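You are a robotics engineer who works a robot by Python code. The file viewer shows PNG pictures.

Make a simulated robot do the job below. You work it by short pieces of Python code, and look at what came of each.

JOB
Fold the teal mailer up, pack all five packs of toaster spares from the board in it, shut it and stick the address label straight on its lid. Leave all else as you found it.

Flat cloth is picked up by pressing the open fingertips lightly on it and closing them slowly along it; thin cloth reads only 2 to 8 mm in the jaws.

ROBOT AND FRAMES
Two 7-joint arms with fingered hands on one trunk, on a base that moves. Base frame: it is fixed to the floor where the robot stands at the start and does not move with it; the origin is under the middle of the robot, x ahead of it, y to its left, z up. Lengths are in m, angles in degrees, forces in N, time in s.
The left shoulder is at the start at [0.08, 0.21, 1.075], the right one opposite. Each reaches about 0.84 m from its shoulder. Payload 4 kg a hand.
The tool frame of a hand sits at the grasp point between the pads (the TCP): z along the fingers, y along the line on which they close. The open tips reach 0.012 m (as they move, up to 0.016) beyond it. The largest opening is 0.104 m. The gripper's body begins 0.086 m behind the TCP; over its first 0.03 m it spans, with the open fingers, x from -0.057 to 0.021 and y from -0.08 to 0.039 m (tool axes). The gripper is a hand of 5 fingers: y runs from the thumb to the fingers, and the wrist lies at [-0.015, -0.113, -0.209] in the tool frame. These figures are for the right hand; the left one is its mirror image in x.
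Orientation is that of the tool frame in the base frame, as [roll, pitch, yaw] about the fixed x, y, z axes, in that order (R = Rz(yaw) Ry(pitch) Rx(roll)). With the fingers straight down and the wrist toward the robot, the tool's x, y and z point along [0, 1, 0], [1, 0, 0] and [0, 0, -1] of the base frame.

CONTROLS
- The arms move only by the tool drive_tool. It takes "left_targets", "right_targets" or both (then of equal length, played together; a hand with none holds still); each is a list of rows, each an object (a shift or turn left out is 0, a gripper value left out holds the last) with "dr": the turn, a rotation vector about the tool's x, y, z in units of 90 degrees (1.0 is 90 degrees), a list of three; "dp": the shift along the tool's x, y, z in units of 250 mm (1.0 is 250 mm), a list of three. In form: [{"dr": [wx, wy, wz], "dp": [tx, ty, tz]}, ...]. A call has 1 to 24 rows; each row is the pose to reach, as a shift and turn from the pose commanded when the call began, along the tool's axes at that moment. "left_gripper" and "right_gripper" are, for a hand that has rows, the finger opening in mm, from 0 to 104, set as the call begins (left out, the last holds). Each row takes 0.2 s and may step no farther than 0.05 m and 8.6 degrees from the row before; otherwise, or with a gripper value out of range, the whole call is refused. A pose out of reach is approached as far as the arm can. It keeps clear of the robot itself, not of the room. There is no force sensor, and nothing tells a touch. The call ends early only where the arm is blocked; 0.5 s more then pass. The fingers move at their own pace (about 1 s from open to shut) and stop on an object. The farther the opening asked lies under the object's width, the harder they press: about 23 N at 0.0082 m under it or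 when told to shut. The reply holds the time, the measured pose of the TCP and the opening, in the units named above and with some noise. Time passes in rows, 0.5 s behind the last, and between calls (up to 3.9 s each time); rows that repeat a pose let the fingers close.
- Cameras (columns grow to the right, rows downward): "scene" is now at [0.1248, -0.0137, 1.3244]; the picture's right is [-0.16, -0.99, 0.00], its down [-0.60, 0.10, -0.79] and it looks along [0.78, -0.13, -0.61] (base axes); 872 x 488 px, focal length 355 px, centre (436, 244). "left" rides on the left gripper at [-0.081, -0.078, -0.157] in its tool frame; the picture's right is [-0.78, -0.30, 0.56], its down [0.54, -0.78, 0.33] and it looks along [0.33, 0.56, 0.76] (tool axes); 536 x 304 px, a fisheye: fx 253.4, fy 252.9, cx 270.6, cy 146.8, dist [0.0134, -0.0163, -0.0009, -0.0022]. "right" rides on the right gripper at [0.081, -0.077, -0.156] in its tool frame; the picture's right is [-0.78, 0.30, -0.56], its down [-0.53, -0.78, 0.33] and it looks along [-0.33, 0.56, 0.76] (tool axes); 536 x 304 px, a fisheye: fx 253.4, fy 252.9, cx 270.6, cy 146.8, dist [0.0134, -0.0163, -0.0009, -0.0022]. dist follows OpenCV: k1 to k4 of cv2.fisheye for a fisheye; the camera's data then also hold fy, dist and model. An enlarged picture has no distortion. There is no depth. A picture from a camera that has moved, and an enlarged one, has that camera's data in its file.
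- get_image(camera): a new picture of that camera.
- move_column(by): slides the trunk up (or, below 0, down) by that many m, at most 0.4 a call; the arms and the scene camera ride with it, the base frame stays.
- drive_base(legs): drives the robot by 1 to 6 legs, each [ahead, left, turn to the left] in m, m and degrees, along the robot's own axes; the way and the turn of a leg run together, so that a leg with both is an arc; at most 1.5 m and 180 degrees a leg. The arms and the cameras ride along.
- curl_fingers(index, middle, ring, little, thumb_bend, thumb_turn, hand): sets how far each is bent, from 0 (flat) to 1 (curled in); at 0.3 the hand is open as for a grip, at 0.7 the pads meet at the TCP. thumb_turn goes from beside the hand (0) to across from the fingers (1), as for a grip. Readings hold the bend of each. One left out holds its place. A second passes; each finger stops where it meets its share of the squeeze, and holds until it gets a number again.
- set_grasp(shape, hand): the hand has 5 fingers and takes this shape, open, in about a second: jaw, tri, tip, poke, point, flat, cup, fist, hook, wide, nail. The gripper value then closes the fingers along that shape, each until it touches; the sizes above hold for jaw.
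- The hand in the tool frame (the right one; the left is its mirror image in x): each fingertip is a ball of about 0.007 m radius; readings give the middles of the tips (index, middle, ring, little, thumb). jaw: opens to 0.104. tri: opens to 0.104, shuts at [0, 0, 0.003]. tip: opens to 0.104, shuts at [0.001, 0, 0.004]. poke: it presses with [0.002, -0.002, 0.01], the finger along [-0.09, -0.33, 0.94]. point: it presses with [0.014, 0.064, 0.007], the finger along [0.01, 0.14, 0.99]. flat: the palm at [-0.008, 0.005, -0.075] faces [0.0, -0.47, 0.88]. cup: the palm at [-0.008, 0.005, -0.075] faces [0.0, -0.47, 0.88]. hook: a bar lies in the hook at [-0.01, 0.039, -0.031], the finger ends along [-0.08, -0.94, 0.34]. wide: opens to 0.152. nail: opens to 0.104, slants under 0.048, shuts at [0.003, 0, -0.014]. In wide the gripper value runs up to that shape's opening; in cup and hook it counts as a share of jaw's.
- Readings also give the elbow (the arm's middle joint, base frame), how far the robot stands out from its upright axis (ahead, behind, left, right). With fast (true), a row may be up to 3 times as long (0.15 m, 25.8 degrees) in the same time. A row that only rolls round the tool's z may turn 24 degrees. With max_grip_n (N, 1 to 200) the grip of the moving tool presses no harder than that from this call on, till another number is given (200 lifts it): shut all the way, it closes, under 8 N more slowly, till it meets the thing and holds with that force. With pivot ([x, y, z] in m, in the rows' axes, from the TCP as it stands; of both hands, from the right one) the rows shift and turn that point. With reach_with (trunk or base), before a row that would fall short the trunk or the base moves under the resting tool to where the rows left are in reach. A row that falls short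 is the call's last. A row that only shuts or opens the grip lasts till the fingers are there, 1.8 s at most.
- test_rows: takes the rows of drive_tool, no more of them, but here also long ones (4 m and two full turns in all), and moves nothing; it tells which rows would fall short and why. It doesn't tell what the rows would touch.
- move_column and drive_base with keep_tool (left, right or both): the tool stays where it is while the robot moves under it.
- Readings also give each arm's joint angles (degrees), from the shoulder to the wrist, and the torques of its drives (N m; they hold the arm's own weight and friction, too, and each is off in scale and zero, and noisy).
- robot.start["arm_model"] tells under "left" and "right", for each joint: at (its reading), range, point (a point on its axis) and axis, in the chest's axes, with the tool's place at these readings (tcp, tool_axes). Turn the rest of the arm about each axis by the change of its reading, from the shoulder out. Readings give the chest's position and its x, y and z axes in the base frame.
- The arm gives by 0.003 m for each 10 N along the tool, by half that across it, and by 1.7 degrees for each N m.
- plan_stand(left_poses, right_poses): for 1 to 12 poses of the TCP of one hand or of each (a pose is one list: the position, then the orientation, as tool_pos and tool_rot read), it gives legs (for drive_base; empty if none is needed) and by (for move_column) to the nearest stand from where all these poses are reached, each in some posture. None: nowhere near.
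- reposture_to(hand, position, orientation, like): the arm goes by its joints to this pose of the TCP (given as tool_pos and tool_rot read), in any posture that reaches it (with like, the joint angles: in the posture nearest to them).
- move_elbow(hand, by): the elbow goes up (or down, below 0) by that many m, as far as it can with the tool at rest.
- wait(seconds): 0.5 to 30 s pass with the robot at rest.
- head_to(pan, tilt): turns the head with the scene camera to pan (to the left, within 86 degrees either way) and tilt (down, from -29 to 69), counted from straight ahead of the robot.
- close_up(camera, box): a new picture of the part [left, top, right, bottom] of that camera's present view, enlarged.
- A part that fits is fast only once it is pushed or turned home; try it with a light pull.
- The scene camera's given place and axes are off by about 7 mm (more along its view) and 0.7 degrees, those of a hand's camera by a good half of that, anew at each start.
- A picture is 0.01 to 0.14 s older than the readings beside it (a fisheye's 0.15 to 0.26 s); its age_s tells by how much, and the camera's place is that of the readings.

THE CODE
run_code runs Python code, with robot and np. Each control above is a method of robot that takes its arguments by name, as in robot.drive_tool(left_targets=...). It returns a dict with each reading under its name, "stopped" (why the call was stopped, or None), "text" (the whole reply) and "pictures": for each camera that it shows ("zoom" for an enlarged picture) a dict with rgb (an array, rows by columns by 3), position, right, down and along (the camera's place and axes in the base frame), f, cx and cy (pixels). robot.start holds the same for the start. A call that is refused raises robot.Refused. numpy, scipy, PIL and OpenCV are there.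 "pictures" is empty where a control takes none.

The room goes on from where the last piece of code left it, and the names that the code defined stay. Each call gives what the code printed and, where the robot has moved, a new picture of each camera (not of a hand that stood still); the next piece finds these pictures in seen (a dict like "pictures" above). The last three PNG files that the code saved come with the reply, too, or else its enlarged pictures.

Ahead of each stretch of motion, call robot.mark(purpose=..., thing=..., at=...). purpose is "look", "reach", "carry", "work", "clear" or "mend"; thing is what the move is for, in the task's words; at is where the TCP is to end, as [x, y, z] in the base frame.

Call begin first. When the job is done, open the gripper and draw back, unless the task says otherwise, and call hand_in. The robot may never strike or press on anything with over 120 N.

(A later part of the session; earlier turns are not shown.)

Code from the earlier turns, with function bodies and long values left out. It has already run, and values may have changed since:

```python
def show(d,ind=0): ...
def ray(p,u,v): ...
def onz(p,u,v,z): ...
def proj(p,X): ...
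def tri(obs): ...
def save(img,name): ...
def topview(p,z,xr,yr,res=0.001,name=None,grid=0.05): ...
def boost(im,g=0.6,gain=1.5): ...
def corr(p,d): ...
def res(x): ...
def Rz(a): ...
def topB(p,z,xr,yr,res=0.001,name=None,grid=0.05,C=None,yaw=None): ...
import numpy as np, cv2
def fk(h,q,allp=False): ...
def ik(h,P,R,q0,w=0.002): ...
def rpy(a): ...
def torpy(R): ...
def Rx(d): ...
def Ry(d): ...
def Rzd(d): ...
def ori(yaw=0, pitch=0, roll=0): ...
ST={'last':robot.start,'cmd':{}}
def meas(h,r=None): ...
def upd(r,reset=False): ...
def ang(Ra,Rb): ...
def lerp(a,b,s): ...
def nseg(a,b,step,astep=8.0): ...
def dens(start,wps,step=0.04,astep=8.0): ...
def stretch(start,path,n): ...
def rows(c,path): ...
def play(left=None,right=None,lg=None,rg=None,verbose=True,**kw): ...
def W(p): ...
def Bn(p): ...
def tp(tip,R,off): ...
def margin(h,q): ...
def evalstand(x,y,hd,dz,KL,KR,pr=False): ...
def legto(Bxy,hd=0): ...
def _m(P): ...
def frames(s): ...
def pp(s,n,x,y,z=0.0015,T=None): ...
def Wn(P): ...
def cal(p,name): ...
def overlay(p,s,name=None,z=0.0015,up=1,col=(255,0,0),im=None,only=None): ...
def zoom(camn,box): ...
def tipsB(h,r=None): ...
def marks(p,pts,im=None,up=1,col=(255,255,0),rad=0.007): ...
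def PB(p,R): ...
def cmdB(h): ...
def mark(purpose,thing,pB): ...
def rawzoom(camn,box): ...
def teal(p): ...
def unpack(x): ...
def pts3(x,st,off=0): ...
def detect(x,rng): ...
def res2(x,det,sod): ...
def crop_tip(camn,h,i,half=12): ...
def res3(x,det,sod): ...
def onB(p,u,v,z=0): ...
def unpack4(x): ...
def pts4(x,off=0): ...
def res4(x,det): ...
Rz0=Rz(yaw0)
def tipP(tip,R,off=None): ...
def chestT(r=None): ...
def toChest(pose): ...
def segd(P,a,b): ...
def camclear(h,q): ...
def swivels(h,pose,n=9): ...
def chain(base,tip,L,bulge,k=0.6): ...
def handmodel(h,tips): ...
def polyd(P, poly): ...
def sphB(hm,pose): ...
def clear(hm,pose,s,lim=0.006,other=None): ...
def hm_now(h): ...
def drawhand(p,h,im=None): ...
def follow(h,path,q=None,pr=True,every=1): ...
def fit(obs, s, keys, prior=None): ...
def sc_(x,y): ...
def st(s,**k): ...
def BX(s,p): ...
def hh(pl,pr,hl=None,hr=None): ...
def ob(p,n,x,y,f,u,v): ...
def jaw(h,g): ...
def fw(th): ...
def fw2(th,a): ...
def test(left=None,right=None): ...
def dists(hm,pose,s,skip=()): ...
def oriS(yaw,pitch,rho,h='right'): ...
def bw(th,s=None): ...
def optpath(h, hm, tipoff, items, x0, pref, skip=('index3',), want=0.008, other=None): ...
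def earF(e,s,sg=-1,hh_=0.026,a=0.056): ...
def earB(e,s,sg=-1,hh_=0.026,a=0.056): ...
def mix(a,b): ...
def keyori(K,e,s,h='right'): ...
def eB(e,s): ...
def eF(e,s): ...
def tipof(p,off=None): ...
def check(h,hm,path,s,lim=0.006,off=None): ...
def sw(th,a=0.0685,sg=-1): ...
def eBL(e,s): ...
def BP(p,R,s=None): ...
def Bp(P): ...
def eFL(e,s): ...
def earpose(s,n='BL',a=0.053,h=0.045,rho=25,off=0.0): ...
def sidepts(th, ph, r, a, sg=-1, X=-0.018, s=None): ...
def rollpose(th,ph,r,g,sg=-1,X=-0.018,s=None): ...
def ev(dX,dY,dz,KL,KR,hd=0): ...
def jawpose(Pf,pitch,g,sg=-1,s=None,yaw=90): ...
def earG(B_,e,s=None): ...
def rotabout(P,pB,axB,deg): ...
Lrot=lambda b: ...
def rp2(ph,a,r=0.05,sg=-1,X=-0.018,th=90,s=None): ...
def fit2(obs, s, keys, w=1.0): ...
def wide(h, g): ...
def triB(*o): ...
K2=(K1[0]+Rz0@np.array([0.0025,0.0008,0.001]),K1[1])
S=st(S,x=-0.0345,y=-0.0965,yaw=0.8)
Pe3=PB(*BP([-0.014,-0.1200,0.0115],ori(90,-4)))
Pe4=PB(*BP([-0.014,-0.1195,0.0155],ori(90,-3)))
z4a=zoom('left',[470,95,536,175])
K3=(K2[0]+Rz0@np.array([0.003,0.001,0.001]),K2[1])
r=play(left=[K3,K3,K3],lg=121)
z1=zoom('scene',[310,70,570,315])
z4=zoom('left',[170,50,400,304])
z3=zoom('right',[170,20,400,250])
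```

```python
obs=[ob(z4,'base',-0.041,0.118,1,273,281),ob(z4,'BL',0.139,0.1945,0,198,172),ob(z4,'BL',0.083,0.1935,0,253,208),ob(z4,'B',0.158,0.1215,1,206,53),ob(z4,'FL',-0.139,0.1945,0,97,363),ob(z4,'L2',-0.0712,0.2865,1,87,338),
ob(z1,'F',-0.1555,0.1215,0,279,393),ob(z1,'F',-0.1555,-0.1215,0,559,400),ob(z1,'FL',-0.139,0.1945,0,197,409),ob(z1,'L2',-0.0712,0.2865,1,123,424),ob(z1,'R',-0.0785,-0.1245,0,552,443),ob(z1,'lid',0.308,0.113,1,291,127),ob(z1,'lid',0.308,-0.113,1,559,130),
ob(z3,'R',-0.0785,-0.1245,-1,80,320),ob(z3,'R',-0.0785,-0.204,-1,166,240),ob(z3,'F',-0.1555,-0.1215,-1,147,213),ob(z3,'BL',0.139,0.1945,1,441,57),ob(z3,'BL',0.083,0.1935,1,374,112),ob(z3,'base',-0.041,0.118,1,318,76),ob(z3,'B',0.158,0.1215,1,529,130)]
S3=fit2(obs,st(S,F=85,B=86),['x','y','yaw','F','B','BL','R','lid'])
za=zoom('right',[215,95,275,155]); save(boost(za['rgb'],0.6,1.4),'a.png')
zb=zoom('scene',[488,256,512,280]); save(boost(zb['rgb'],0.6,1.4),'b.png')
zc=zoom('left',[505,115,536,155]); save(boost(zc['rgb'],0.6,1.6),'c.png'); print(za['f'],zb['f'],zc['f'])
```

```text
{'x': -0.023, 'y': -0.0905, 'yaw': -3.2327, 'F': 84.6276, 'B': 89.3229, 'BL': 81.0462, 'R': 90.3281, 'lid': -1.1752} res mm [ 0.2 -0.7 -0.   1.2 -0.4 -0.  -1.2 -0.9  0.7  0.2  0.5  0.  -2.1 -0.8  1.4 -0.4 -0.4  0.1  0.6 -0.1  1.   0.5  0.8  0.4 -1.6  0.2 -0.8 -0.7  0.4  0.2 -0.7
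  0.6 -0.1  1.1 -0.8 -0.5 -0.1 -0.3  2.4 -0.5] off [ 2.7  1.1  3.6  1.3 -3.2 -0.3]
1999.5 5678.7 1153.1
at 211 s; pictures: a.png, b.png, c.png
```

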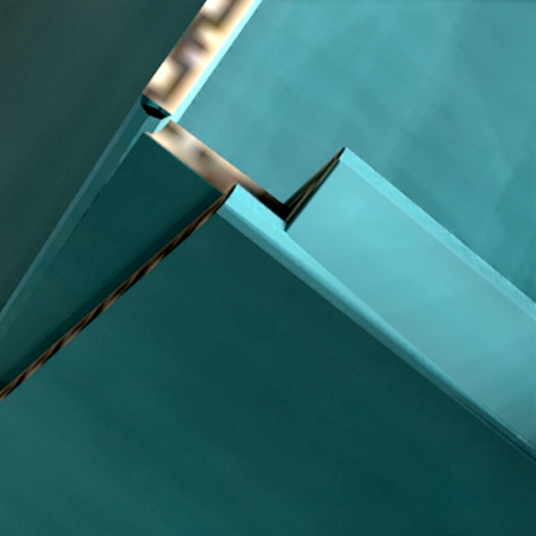

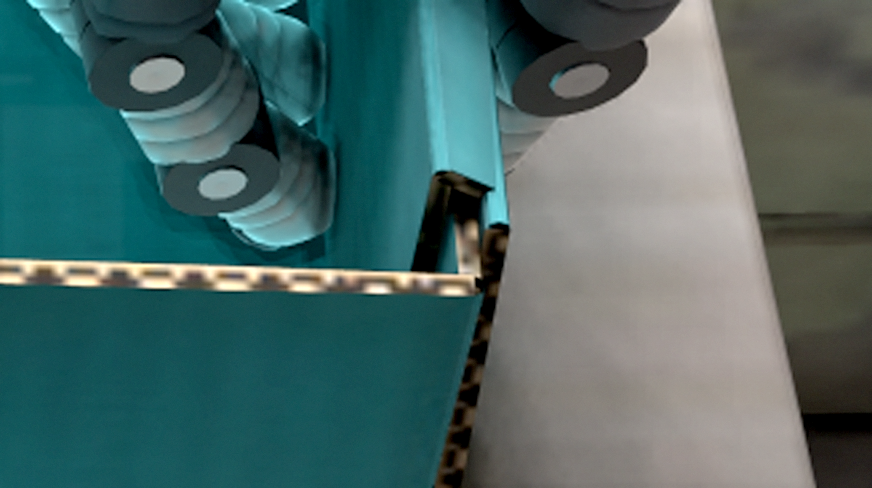

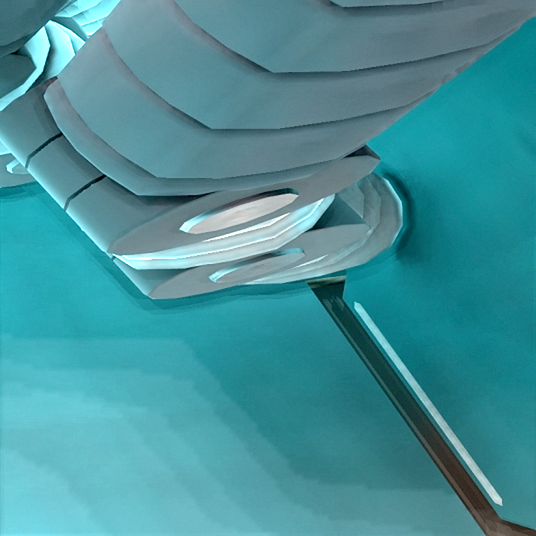

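```python
S=st(S3,R1=73,R2=107,FR=90,BR=90,y=-0.0925)
def rayb(p,u,v,s):
    o,d=ray(p,u,v); Rb=Rzd(s['yaw']); return Rb.T@(Bn(o)-[s['x'],s['y'],0]),Rb.T@Rz0.T@d
def onpl(p,u,v,s,ax,val,do=0):
    o,d=rayb(p,u,v,s); o=o+do; return o+d*(val-o[ax])/d[ax]
ref=np.array([-0.0776,-0.1246,0.0801]); o,d=rayb(za,219,209,S); do=ref-(o+d*((ref-o)@d)); print('offset',np.round(do*1000,1),'dir',np.round(d,2))
for n,u,v,Y in [('side top inner',236,184,-0.1216),('ear root outer',146,132,-0.1217),('ear outer at side',223,194,-0.1217),('ear root inner',170,120,-0.1187),('ear inner far',283,205,-0.1187),('front top outer',142,92,-0.1202),('front top inner',170,112,-0.1202)]:
    print(n,np.round(onpl(za,u,v,S,1,Y,do),4))
for n,u,v in [('ridge low',286,230),('ridge up',339,156),('panel top',344,147)]: print(n,np.round(onpl(za,u,v,S,0,-0.0737,do),4))
print('slot')
for n,u,v in [('near back',307,283),('far back',345,278),('near front',488,535),('tab low back',342,298),('tab low front',500,519),('white a',357,303),('white b',502,503)]:
    print(n,np.round(onpl(zc,u,v,S,2,0.003),4))
print(rayb(zc,400,400,S))
```

```text
offset [ 3.3 -0.   0.5] dir [ 0.13  0.57 -0.81]
side top inner [-0.0774 -0.1216  0.0794]
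ear root outer [-0.0841 -0.1217  0.0777]
ear outer at side [-0.0775 -0.1217  0.0777]
ear root inner [-0.0831 -0.1187  0.0764]
ear inner far [-0.0735 -0.1187  0.0769]
front top outer [-0.0859 -0.1202  0.0789]
front top inner [-0.0837 -0.1202  0.0791]
ridge low [-0.0737 -0.1248  0.0833]
ridge up [-0.0737 -0.1188  0.0852]
panel top [-0.0737 -0.1178  0.0851]
slot
near back [-0.0271 -0.1156  0.003 ]
far back [-0.0272 -0.1182  0.003 ]
near front [-0.0572 -0.1157  0.003 ]
tab low back [-0.0295 -0.1171  0.003 ]
tab low front [-0.0557 -0.117   0.003 ]
white a [-0.0303 -0.1178  0.003 ]
white b [-0.054  -0.1178  0.003 ]
(array([-0.1042, -0.0145,  0.2196]), array([ 0.2517, -0.4112, -0.8761]))
at 211 s; pictures: none, as the robot has not moved
```

```python
Pe5=PB(*BP([-0.016,-0.1200,0.0135],ori(90,-2)))
print(np.round(Bn(Pe5[0])-cmdB('right')[0],4),ang(Pe5[1],ST['cmd']['right'][1]))
Rp=ori(-18,52); hC=jaw('left',0)
def pushP(X): return PB(*BP([X,-0.106,0.060],Rp))
for X in (-0.115,-0.10,-0.096,-0.092): print(X,clear(hC,pushP(X),S,0.015,other=(hm_now('right'),Pe5)))
c0=ST['cmd']['left']
w1=(c0[0]+Rz0@np.array([-0.008,0,0.035]),c0[1])
w2=(W(BX(S,[-0.10,0.05,0.13])),lerp(c0,pushP(-0.115),0.4)[1])
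w3=(W(BX(S,[-0.125,-0.06,0.095])),lerp(c0,pushP(-0.115),0.85)[1])
pU=dens(c0,[w1],step=0.02); pP=dens(w1,[w2,w3,pushP(-0.112)],step=0.04)
print(len(pU),len(pP)); check('left',hm_now('left'),pP[:3],S,0.01,off=False); check('left',hC,pP[2:],S,0.012,off=False)
_=follow('left',pU+pP,every=2); test(left=pU+pP+[pushP(-0.082)])
```

```text
[ 0.0011  0.0048 -0.002 ] 4.15478737429294
-0.115 F:ring3:5
-0.1 F:middle3:-8 FR:index3:2 R:index2:8 R1:middle2:10 R2:middle2:10
-0.096 F:middle3:-9 FR:index3:-1 R:index2:5 R1:index2:6 R2:index2:6
-0.092 F:index3:-8 FR:index3:-3 R:index2:2 R1:index2:2 R2:index2:2
2 10
left 7 [-0.141 -0.192  0.06 ] F:ring3:2
0 [ 29.  89. -95. 104.  47. -89.  96.] e0 cam0.116 elbow [-0.25  0.27  0.31]
2 [ 30.  95. -97. 111.  47. -88. 101.] e0 cam0.116 elbow [-0.25  0.27  0.34]
4 [ 29.  94. -99. 121.  34. -90. 107.] e0 cam0.116 elbow [-0.25  0.27  0.34]
6 [  23.   89. -107.  126.   15.  -94.  111.] e0 cam0.116 elbow [-0.24  0.25  0.31]
8 [  19.   69. -112.  122.  -15.  -96.  101.] e0 cam0.116 elbow [-0.24  0.22  0.21]
10 [  22.   49. -113.  113.  -41.  -82.   92.] e0 cam0.116 elbow [-0.29  0.21  0.12]
11 [  22.   42. -111.  106.  -51.  -73.   92.] e0 cam0.116 elbow [-0.32  0.21  0.09]
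every row is in reach
left fingertips at the last pose, as now bent (base frame): [[0.733, -0.224, 0.866], [0.732, -0.207, 0.869], [0.729, -0.191, 0.87], [0.709, -0.178, 0.879], [0.665, -0.227, 0.778]]
at 211 s; pictures: scene
```

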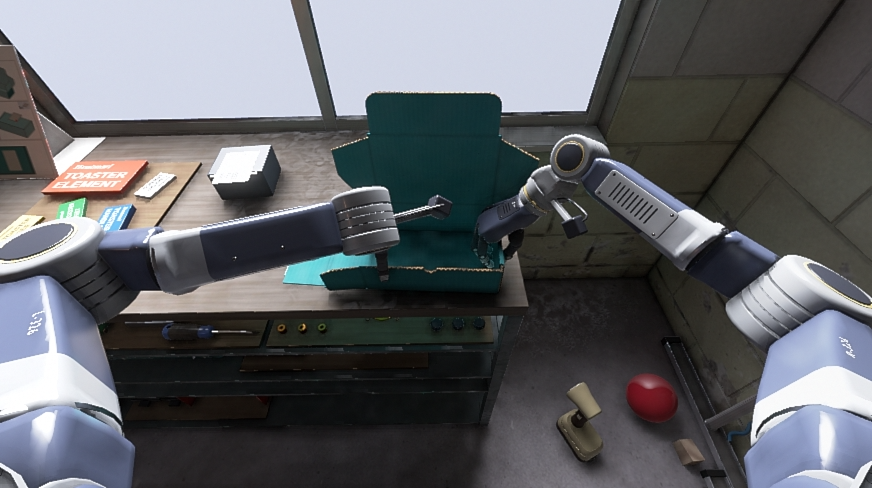

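```python
mark('mend','right side of the mailer',Bp(Pe5)[0])
r=play(right=[Pe5,Pe5],rg=0,max_grip_n=200,tol=0.014)
mark('mend','front wall of the mailer',Bp(pushP(-0.102))[0])
r=play(left=pU,lg=130)
pP=dens(w1,[w2,w3,pushP(-0.118),(*pushP(-0.102),0.006)],step=0.04)
r=play(left=pP,lg=0)
print(np.round(r['left_fingertips'],4),r['left_joint torques'])
z1=zoom('scene',[310,70,570,315]); save(boost(z1['rgb']),'a.png')
za=zoom('right',[200,80,290,170]); save(boost(za['rgb'],0.6,1.4),'b.png')
zb=zoom('scene',[480,245,520,295]); save(boost(zb['rgb'],0.6,1.4),'c.png')
```

```text
right err mm (bench axes) [-0.  -0.4  4.5] deg 0.4 gap 0.0094 q [34.8, 70.8, -78.6, 68.4, 97.5, -73.3, -59.9]
left err mm (bench axes) [-0.  -0.1  0.6] deg 0.3 gap 0.1295 q [29.6, 84.7, -87.6, 105.0, 44.5, -96.0, 91.0]
left err mm (bench axes) [-2.9 -2.8  1.8] deg 0.3 gap 0.0533 q [2.1, 74.8, -127.5, 105.3, -24.9, -93.7, 119.8]
[[-0.0067  0.0273  0.0039]
 [ 0.011   0.0347  0.0041]
 [ 0.0271  0.0308  0.    ]
 [ 0.0428  0.0572 -0.0184]
 [-0.0003 -0.0357  0.0025]] [3.17, 9.47, 3.23, 1.07, -0.51, -1.07, 0.14]
at 217 s; pictures: scene, right, left, a.png, b.png, c.png
```

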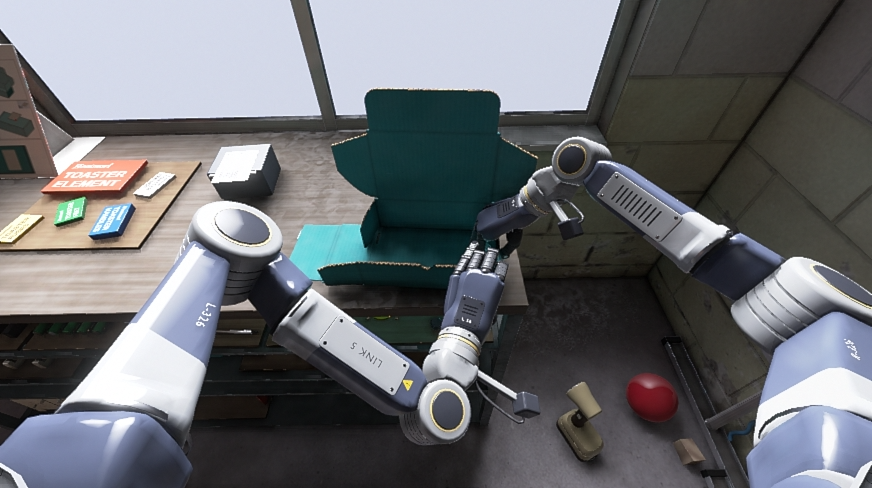

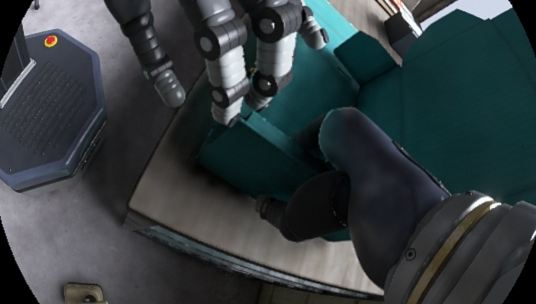

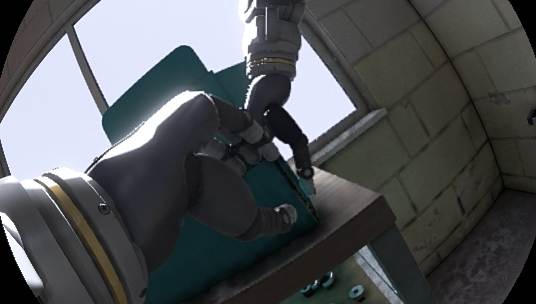

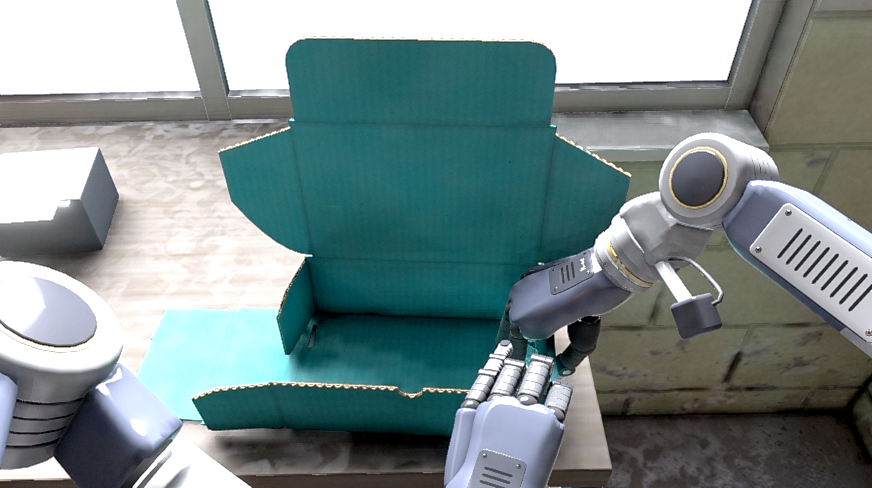

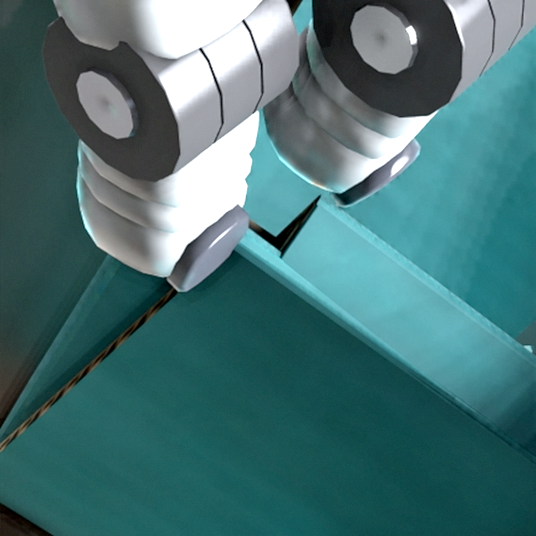

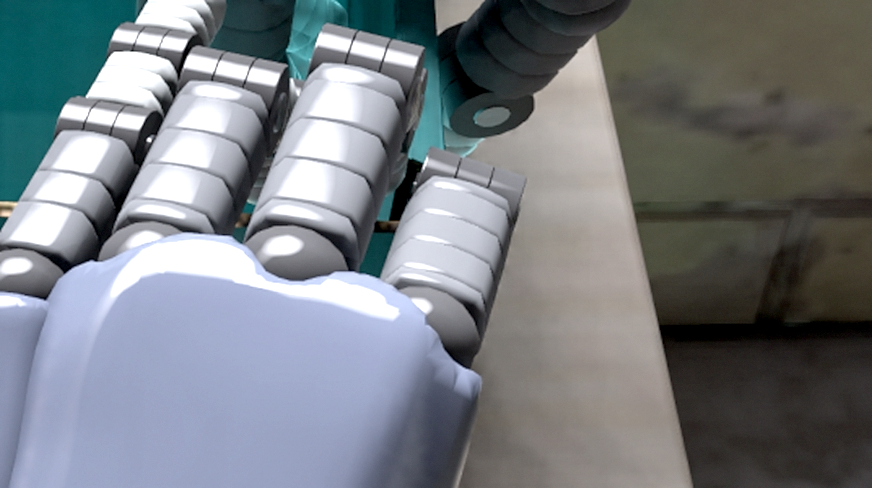

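```python
b1=PB(*BP([-0.112,-0.106,0.069],Rp)); b2=PB(*BP([-0.135,-0.104,0.064],Rp))
mark('mend','front wall of the mailer',Bp(b2)[0])
r=play(left=[b1,b2],lg=62,max_grip_n=200)
b3=PB(*BP([-0.125,-0.104,0.057],Rp))
r=play(left=[b3],lg=0)
print(np.round(r['left_fingertips'],4),r['left_bend'])
z1=zoom('scene',[310,70,570,315]); save(boost(z1['rgb']),'a.png')
z3=zoom('right',[170,20,400,250]); save(boost(z3['rgb'],0.5,1.8),'b.png')
z4=zoom('left',[180,100,380,280]); save(boost(z4['rgb'],0.5,1.8),'c.png')
```

```text
left err mm (bench axes) [ 1.2 -0.4  0.5] deg 0.4 gap 0.0614 q [2.6, 70.4, -126.5, 109.5, -28.4, -98.7, 115.0]
left err mm (bench axes) [ 1.6 -0.5  0.3] deg 0.3 gap 0.0472 q [3.3, 70.3, -127.0, 107.5, -28.8, -96.5, 116.2]
[[-0.0061  0.0296  0.0038]
 [ 0.011   0.0294  0.0037]
 [ 0.0277  0.0303  0.    ]
 [ 0.0431  0.0376 -0.0122]
 [-0.0009 -0.0309  0.0028]] [0.52, 0.53, 0.53, 0.49, 0.52, 1.0]
at 220 s; pictures: scene, left, a.png, b.png, c.png
```

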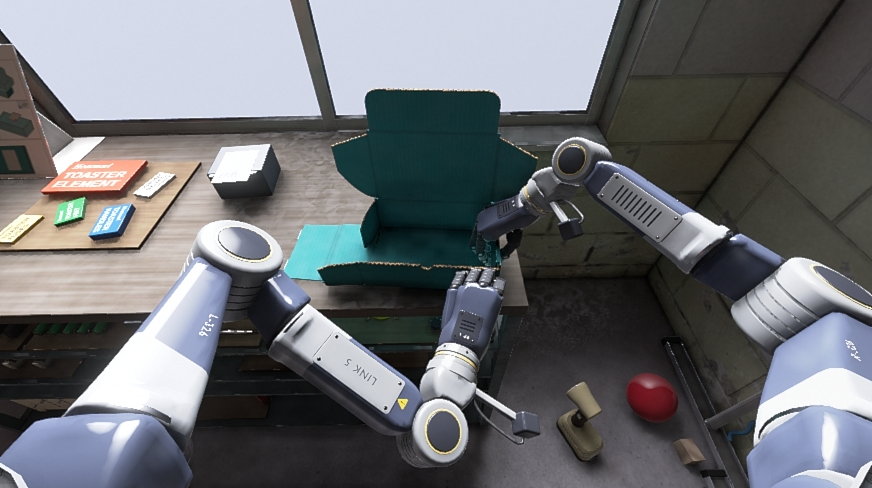

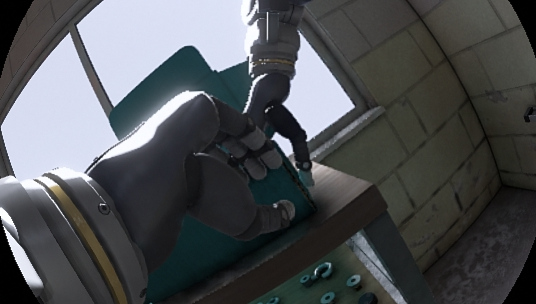

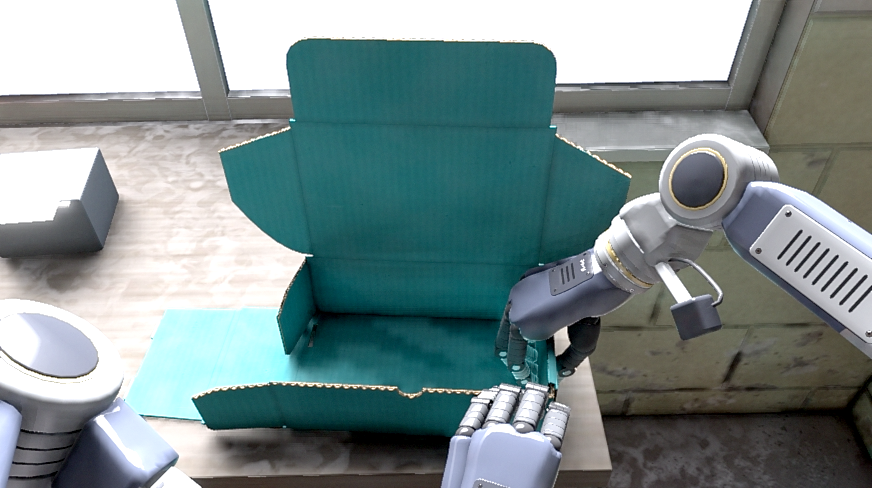

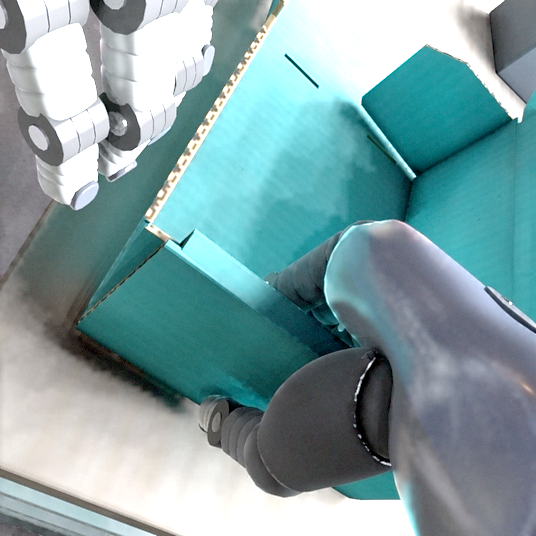

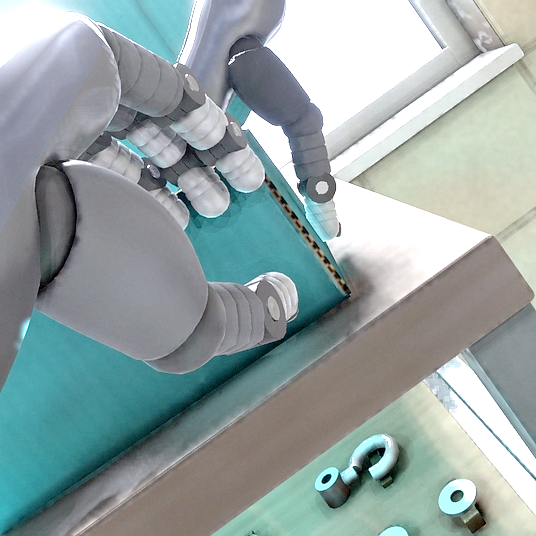

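```python
z1=zoom('scene',[310,70,570,315]); z3=zoom('right',[170,20,400,250]); save(boost(z3['rgb'],0.5,1.8),'b.png')
obs=[ob(z1,'F',-0.1555,0.1215,0,270,383),ob(z1,'FL',-0.139,0.1945,0,192,398),ob(z1,'L2',0.0712,0.2865,1,168,310),ob(z1,'lid',0.308,0.113,1,289,120),ob(z1,'lid',0.308,-0.113,1,556,127),ob(z1,'BL',0.083,0.1935,0,286,354),ob(z1,'BL',0.139,0.1945,0,278,318),ob(z1,'base',0.041,0.118,1,312,337),ob(z1,'B',0.158,0.1215,1,306,257),
ob(z3,'R',-0.0785,-0.1245,-1,77,326),ob(z3,'R',-0.0785,-0.204,-1,164,246),ob(z3,'F',-0.1555,-0.1215,-1,144,219),ob(z3,'BL',0.139,0.1945,1,426,45),ob(z3,'BL',0.083,0.1935,1,362,99),ob(z3,'base',-0.041,0.118,1,302,71),ob(z3,'B',0.158,0.1215,1,517,120)]
S3=fit2(obs,S,['x','y','yaw','F','B','BL','R','lid'])
```

```text
{'x': -0.0197, 'y': -0.0874, 'yaw': -4.827, 'F': 85.6266, 'B': 88.673, 'BL': 76.1543, 'R': 89.5734, 'lid': -0.753} res mm [ 0.4  0.2 -0.4  0.6 -0.7 -0.6  1.7  0.6 -1.   0.2  0.6  1.2 -1.1 -1.   0.7 -1.  -0.5 -0.4 -1.1 -0.2  0.1  0.   0.4  0.5  1.   0.6 -0.6  0.9 -0.2 -0.4  0.4
 -1.5] off [ 3.4  1.5 -0.7  0.6]
at 220 s; pictures: b.png
```

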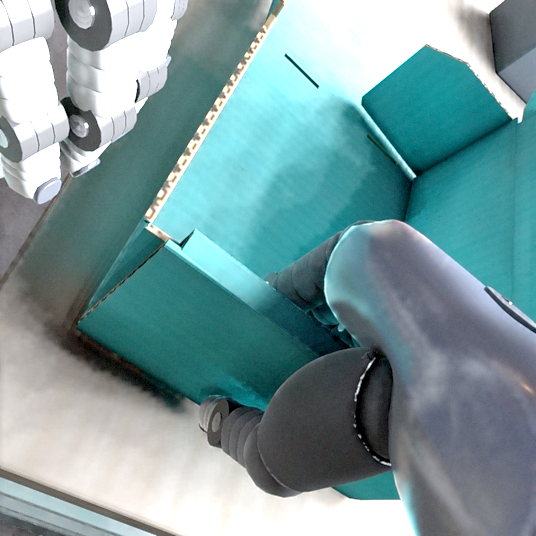

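```python
S=st(S3,y=-0.0895)
Pp=pushP(-0.101)
mark('work','front wall of the mailer',Bp(Pp)[0])
pP=dens(ST['cmd']['left'],[pushP(-0.112),(*Pp,0.004)],step=0.02)
r=play(left=pP)
print(np.round(r['left_fingertips'],4),r['left_joint torques']); print(tipsB('left').round(4)); print(clear(hm_now('left'),meas('left'),S,0.01))
z3=zoom('right',[170,20,400,250]); save(boost(z3['rgb'],0.5,1.8),'b.png')
za=zoom('right',[200,80,290,170]); save(boost(za['rgb'],0.6,1.4),'c.png')
z1=zoom('scene',[310,70,570,315]); save(boost(z1['rgb']),'a.png')
```

```text
left err mm (bench axes) [-2.8 -1.6  1. ] deg 0.3 gap 0.0001 q [6.0, 73.2, -127.4, 106.1, -28.5, -90.6, 118.5]
[[-0.0063 -0.0003  0.0034]
 [ 0.0108  0.0022  0.0026]
 [ 0.0269  0.0017 -0.0003]
 [ 0.044   0.0046 -0.0124]
 [ 0.002   0.0031  0.    ]] [2.0, 9.93, 4.49, 1.2, -1.1, -1.05, 0.15]
[[-0.1321 -0.195   0.0587]
 [-0.1247 -0.1796  0.0612]
 [-0.1209 -0.1637  0.0626]
 [-0.1214 -0.145   0.0724]
 [-0.1295 -0.1872  0.0635]]
F:ring2:-2 FR:index2:9
at 222 s; pictures: scene, left, b.png, c.png, a.png
```

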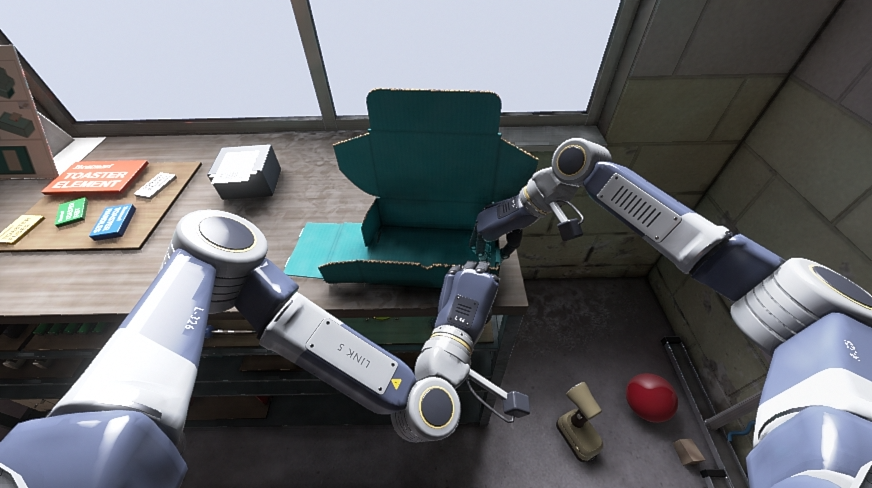

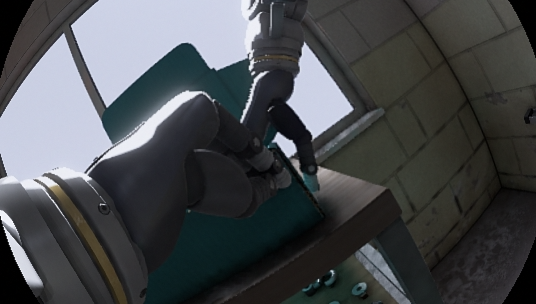

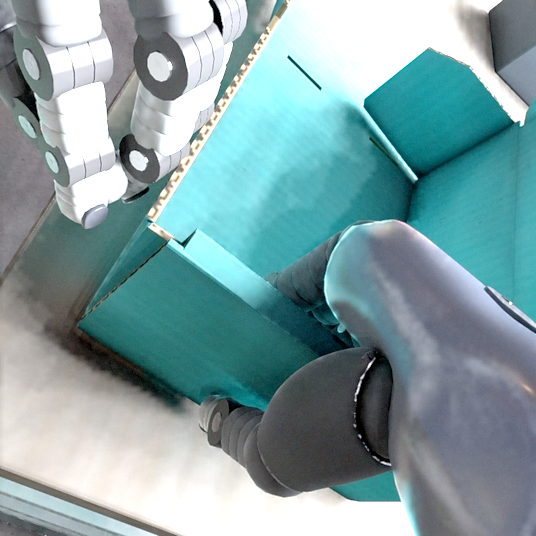

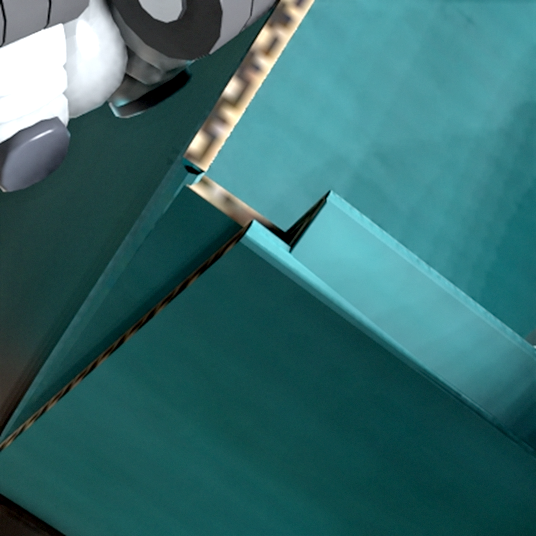

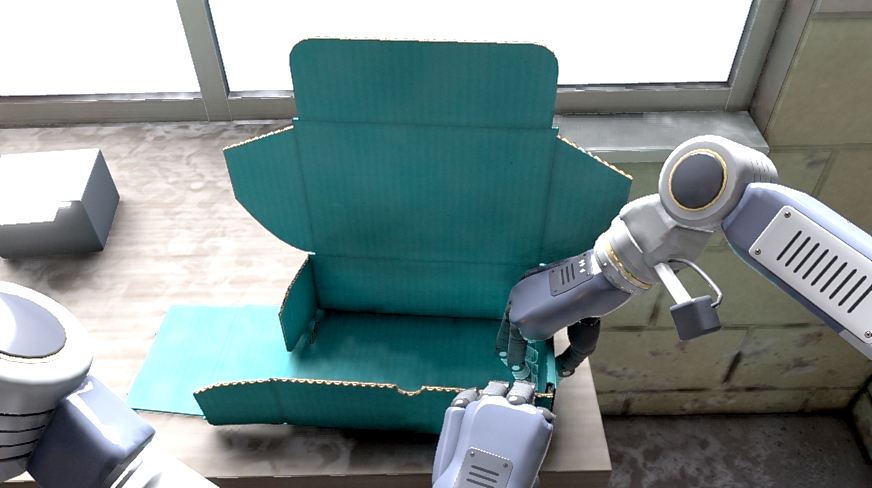

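```python
S=st(S,yaw=-5.5,x=-0.018,y=-0.0895)
Rp=ori(6,56); hC=hm_now('left')
def pushP(X): return PB(*BP([X,-0.107,0.058],Rp))
for X in (-0.108,-0.102,-0.098,-0.094): print(X,clear(hC,pushP(X),S,0.008,other=(hm_now('right'),meas('right'))))
pP=dens(ST['cmd']['left'],[pushP(-0.103)],step=0.02); check('left',hC,pP,S,0.003,off=False)
_=follow('left',pP); test(left=pP+[pushP(-0.085)])
```

```text
-0.108 F:middle2:7
-0.102 F:middle2:1 FR:index2:7
-0.098 F:middle2:-3 FR:index2:3
-0.094 F:middle2:-7 FR:index2:0 R:index2:7 R2:index2:7
left 0 [-0.13  -0.186  0.059] F:middle2:-2
left 1 [-0.13  -0.186  0.059] F:middle2:-0
left 2 [-0.131 -0.186  0.058] F:middle2:2
0 [   8.   59. -118.  102.  -37.  -93.  106.] e0 cam0.116 elbow [-0.25  0.16  0.17]
1 [   5.   47. -107.   98.  -46.  -95.   97.] e0 cam0.116 elbow [-0.28  0.15  0.11]
2 [ -1.  36. -93.  92. -57. -96.  90.] e0 cam0.116 elbow [-0.33  0.12  0.07]
every row is in reach
left fingertips at the last pose, as now bent (base frame): [[0.696, -0.224, 0.816], [0.688, -0.208, 0.818], [0.678, -0.195, 0.819], [0.663, -0.185, 0.829], [0.691, -0.217, 0.82]]
at 222 s; pictures: scene
```

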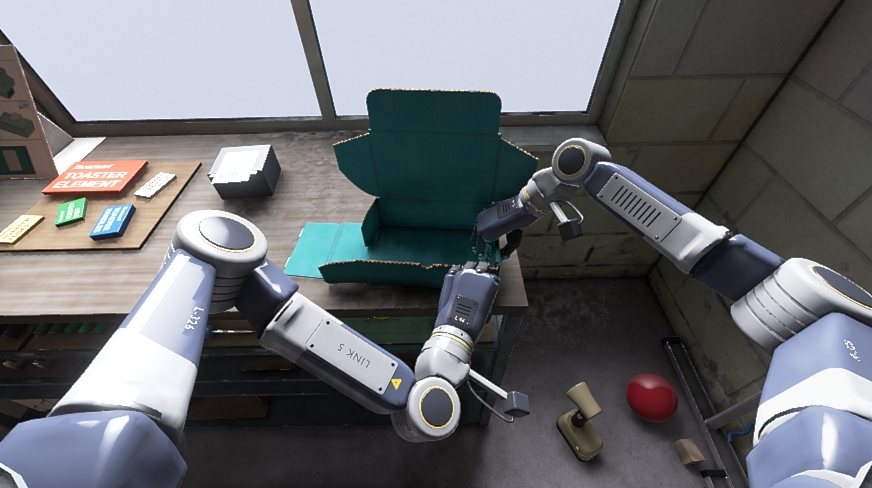

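```python
def pushP(X): return PB(*BP([X,-0.117,0.058],Rp))
Pp=pushP(-0.092)
mark('work','front wall of the mailer',Bp(Pp)[0])
pP=dens(ST['cmd']['left'],[pushP(-0.105),(*Pp,0.0045)],step=0.02)
r=play(left=pP)
print(np.round(r['left_fingertips'],4),r['left_joint torques']); print(tipsB('left').round(4)); print(np.round(r['right_fingertips'],4))
z3=zoom('right',[170,20,400,250]); save(boost(z3['rgb'],0.5,1.8),'b.png')
za=zoom('right',[200,80,290,170]); save(boost(za['rgb'],0.6,1.4),'c.png')
z1=zoom('scene',[310,70,570,315]); save(boost(z1['rgb']),'a.png')
```

```text
left err mm (bench axes) [-1.9 -1.8  1.4] deg 0.3 gap 0.0001 q [-8.5, 53.8, -105.3, 88.8, -36.1, -107.8, 102.5]
[[-0.0063 -0.0003  0.0034]
 [ 0.0125  0.0005  0.0028]
 [ 0.0263  0.0034 -0.0004]
 [ 0.044   0.0046 -0.0124]
 [ 0.002   0.0031  0.    ]] [2.99, 10.15, 4.36, 1.99, -1.36, -0.27, 0.25]
[[-0.12   -0.2052  0.0572]
 [-0.1202 -0.1864  0.0583]
 [-0.1214 -0.1726  0.0626]
 [-0.1309 -0.155   0.0703]
 [-0.121  -0.1969  0.062 ]]
[[ 0.0081  0.0112  0.0032]
 [-0.0113  0.0111  0.0036]
 [-0.0273  0.0098 -0.0004]
 [-0.0432  0.0103 -0.0126]
 [ 0.0001 -0.0077  0.0014]]
at 223 s; pictures: scene, left, b.png, c.png, a.png
```

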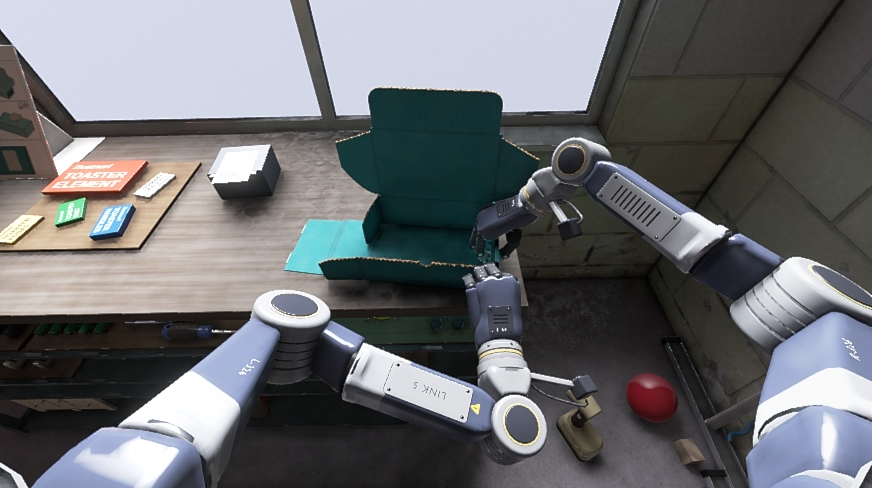

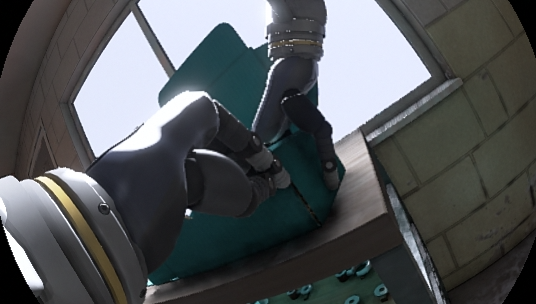

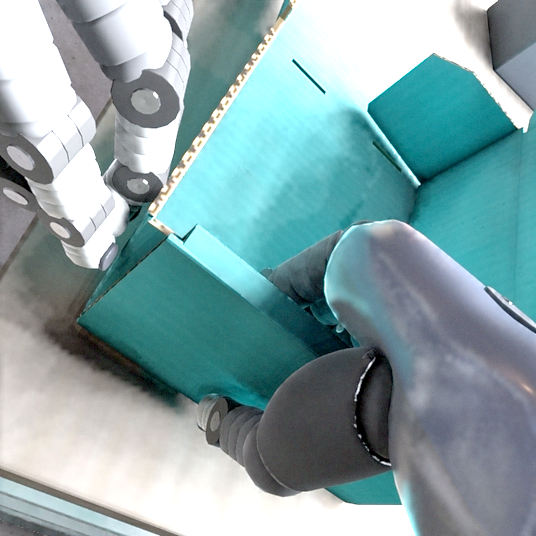

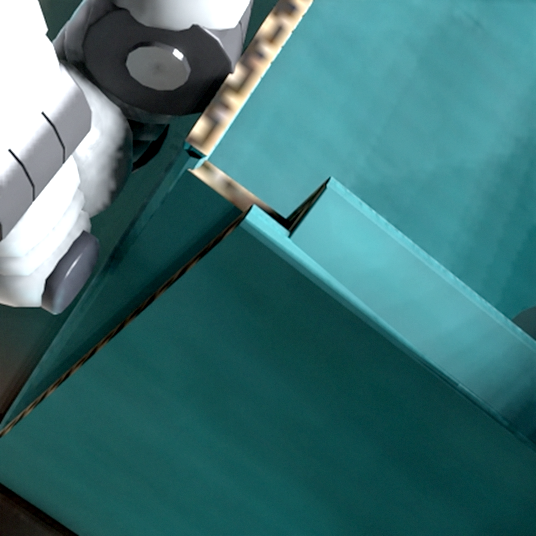

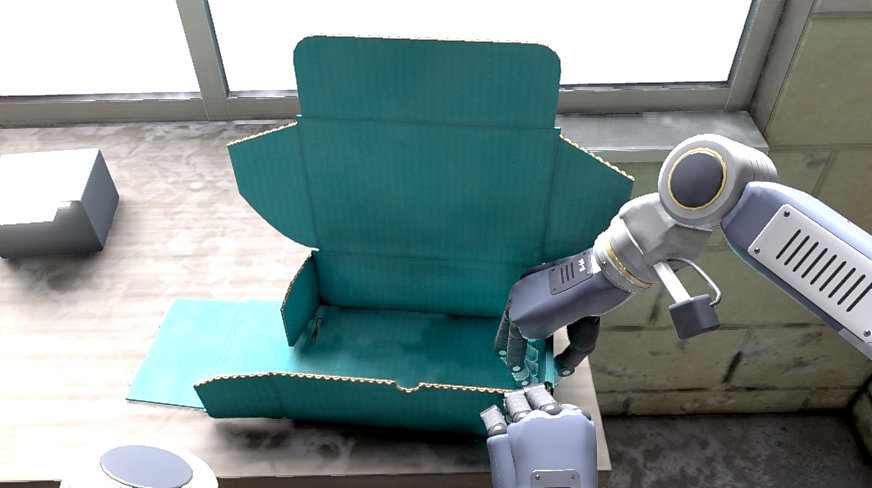

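```python
S=st(S,yaw=-6.8,x=-0.015,y=-0.0895)
c=cmdB('right'); Pe6=PB(np.array([c[0][0],c[0][1],0.0115]),Rzd(-2.5)@c[1])
r=play(right=[Pe6,Pe6],rg=0,max_grip_n=11,tol=0.014)
print(np.round(r['right_fingertips'],4))
za=zoom('right',[200,80,290,170]); save(boost(za['rgb'],0.6,1.4),'a.png')
c=ST['cmd']['left']; Pp=(c[0]+Rz0@Rzd(S['yaw'])@np.array([0.007,-0.001,0]),c[1])
r=play(left=dens(c,[Pp],step=0.0036),max_grip_n=200)
print(np.round(r['left_fingertips'],4),r['left_joint torques']); print(np.round(r['right_fingertips'],4))
za=zoom('right',[200,80,290,170]); save(boost(za['rgb'],0.6,1.4),'c.png')
z3=zoom('right',[170,20,400,250]); save(boost(z3['rgb'],0.5,1.8),'b.png')
```

```text
right err mm (bench axes) [2.6 0.5 7.9] deg 0.7 gap 0.0109 q [35.3, 71.4, -79.8, 68.9, 98.1, -71.3, -57.7]
[[ 0.0063  0.0126  0.0031]
 [-0.012   0.0118  0.0029]
 [-0.0273  0.0105  0.0007]
 [-0.0432  0.0103 -0.0126]
 [-0.0006 -0.0075  0.0017]]
left err mm (bench axes) [-1.8 -0.2 -0.2] deg 0.1 gap 0.0001 q [-7.5, 51.7, -102.6, 88.0, -38.8, -104.9, 100.6]
[[-0.0059 -0.0003  0.0031]
 [ 0.0134  0.0017  0.0032]
 [ 0.0274  0.0046 -0.0003]
 [ 0.044   0.0046 -0.0124]
 [ 0.0022  0.0025 -0.0012]] [1.92, 10.15, 4.32, 2.75, -1.19, 0.1, 0.25]
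[[ 0.0064  0.0123  0.003 ]
 [-0.011   0.0109  0.0034]
 [-0.0273  0.0105  0.0007]
 [-0.0432  0.0103 -0.0126]
 [-0.0006 -0.0075  0.0017]]
at 225 s; pictures: scene, left, a.png, c.png, b.png
```

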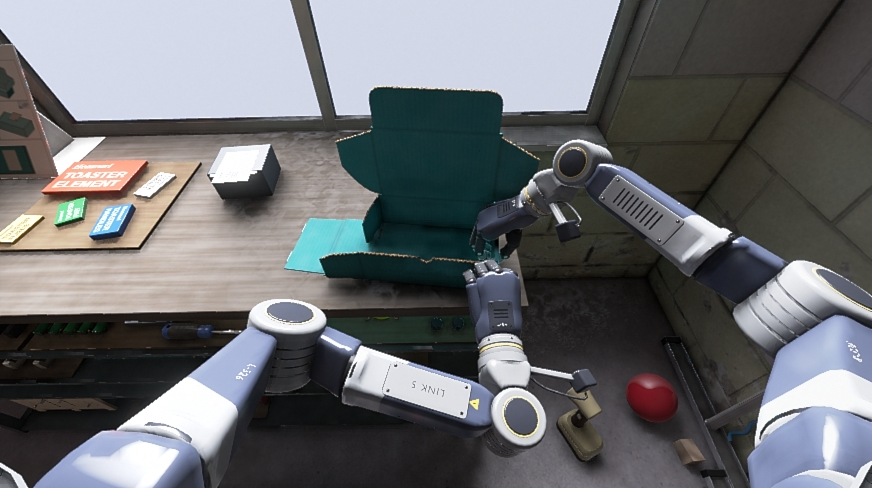

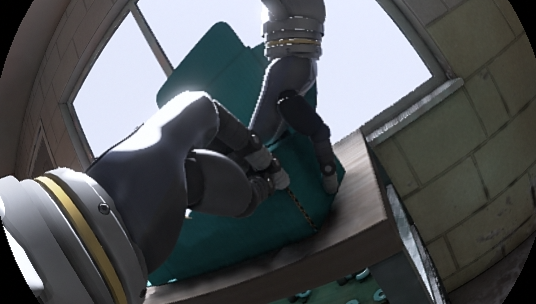

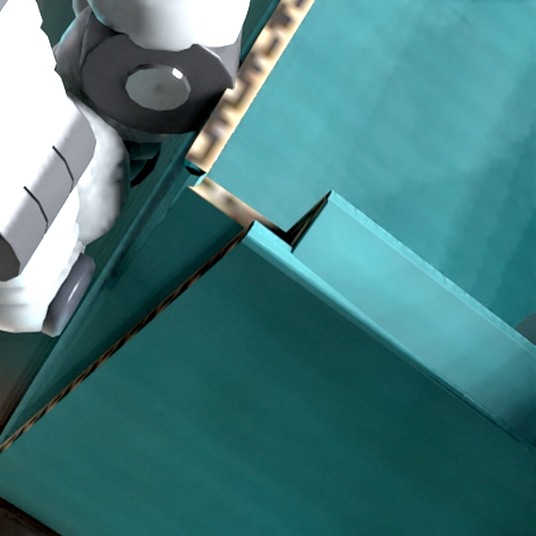

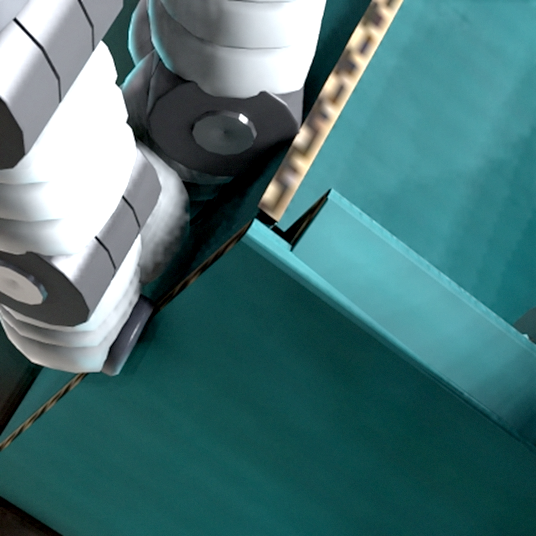

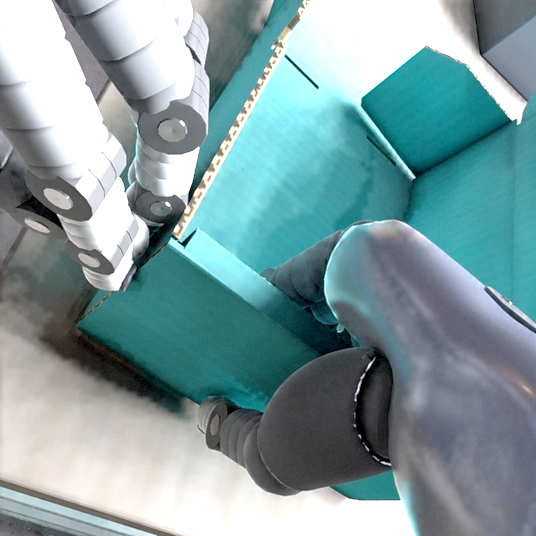

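```python
za=zoom('right',[315,25,405,115]); save(boost(za['rgb'],0.6,1.3),'a.png')
zb=zoom('scene',[465,215,515,275]); save(boost(zb['rgb'],0.45,2.0),'b.png')
zc=zoom('left',[250,110,370,230]); save(boost(zc['rgb'],0.45,2.0),'c.png')
```

```text
at 225 s; pictures: a.png, b.png, c.png
```

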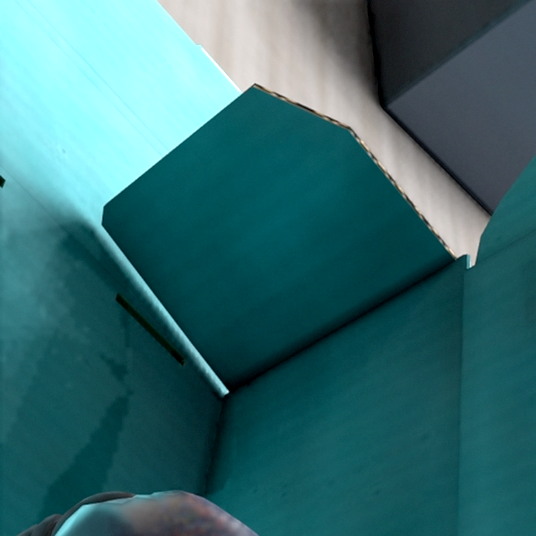

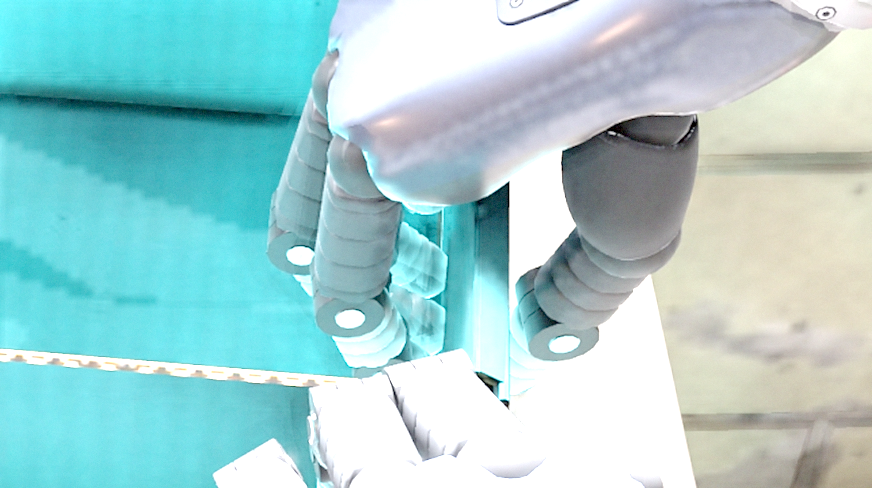

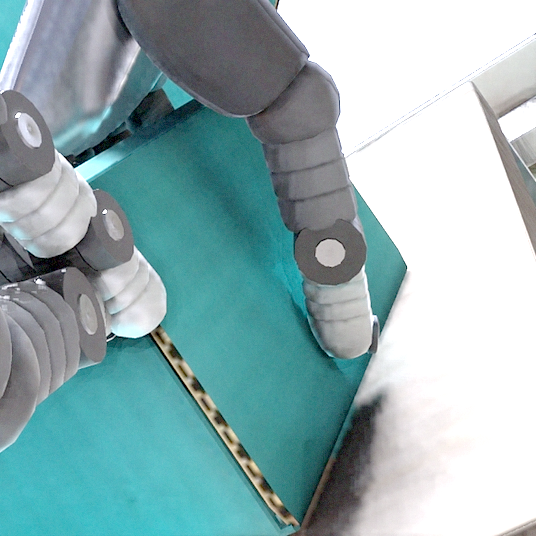

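```python
z1=zoom('scene',[310,70,570,315]); save(boost(z1['rgb']),'a.png')
obs=[ob(za,'base',0.041,0.118,1,151,329),ob(za,'B',0.158,0.1215,1,466,257),ob(za,'BL',0.139,0.1945,1,253,86),ob(za,'BL',0.085,0.1945,1,103,207),ob(za,'BL',0.0812,0.191,1,102,224),ob(za,'base',0.0775,0.1215,1,224,396),
ob(z3,'R',-0.0785,-0.1245,-1,77,327),ob(z3,'R',-0.0785,-0.204,-1,165,246),ob(z3,'base',-0.041,0.118,1,302,72)]
S3=fit2(obs,S,['x','y','yaw','B','BL'])
T=frames(S3); R_,t_=T['BL']
for n,u,v in [('root top',455,260),('peak',346,128),('tip top',253,86),('tip low',103,207),('bottom',102,224),('root bottom',229,390)]:
    o,d=ray(za,u,v); o=R_.T@(Bn(o)-t_); d=R_.T@Rz0.T@d; P=o+d*(0.0015-o[2])/d[2]; print(n,'h %.4f a %.4f'%(P[0]-0.0776,P[1]-0.1202))
R_,t_=T['B']
for n,u,v in [('wall top',466,257),('lid hinge',463,330),('lid hinge2',458,530)]:
    o,d=ray(za,u,v); o=R_.T@(Bn(o)-t_); d=R_.T@Rz0.T@d; P=o+d*(0.0015-o[2])/d[2]; print(n,'h %.4f Y %.4f'%(P[0]-0.0776,P[1]))
```

```text
{'x': -0.0123, 'y': -0.0899, 'yaw': -7.4989, 'B': 89.2927, 'BL': 74.854} res mm [-0.6 -0.1 -0.5 -0.5  0.5  0.4  0.4  0.3 -0.1  0.1  0.3 -0.1 -0.9 -0.2  0.7  0.4  0.2 -0.2] off [-1.   0.2 -0.2  0.4]
root top h 0.0757 a 0.0020
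peak h 0.0717 a 0.0489
tip top h 0.0589 a 0.0731
tip low h 0.0053 a 0.0730
bottom h 0.0019 a 0.0691
root bottom h 0.0034 a 0.0024
wall top h 0.0782 Y 0.1193
lid hinge h 0.0778 Y 0.0865
lid hinge2 h 0.0778 Y 0.0126
at 225 s; pictures: a.png
```

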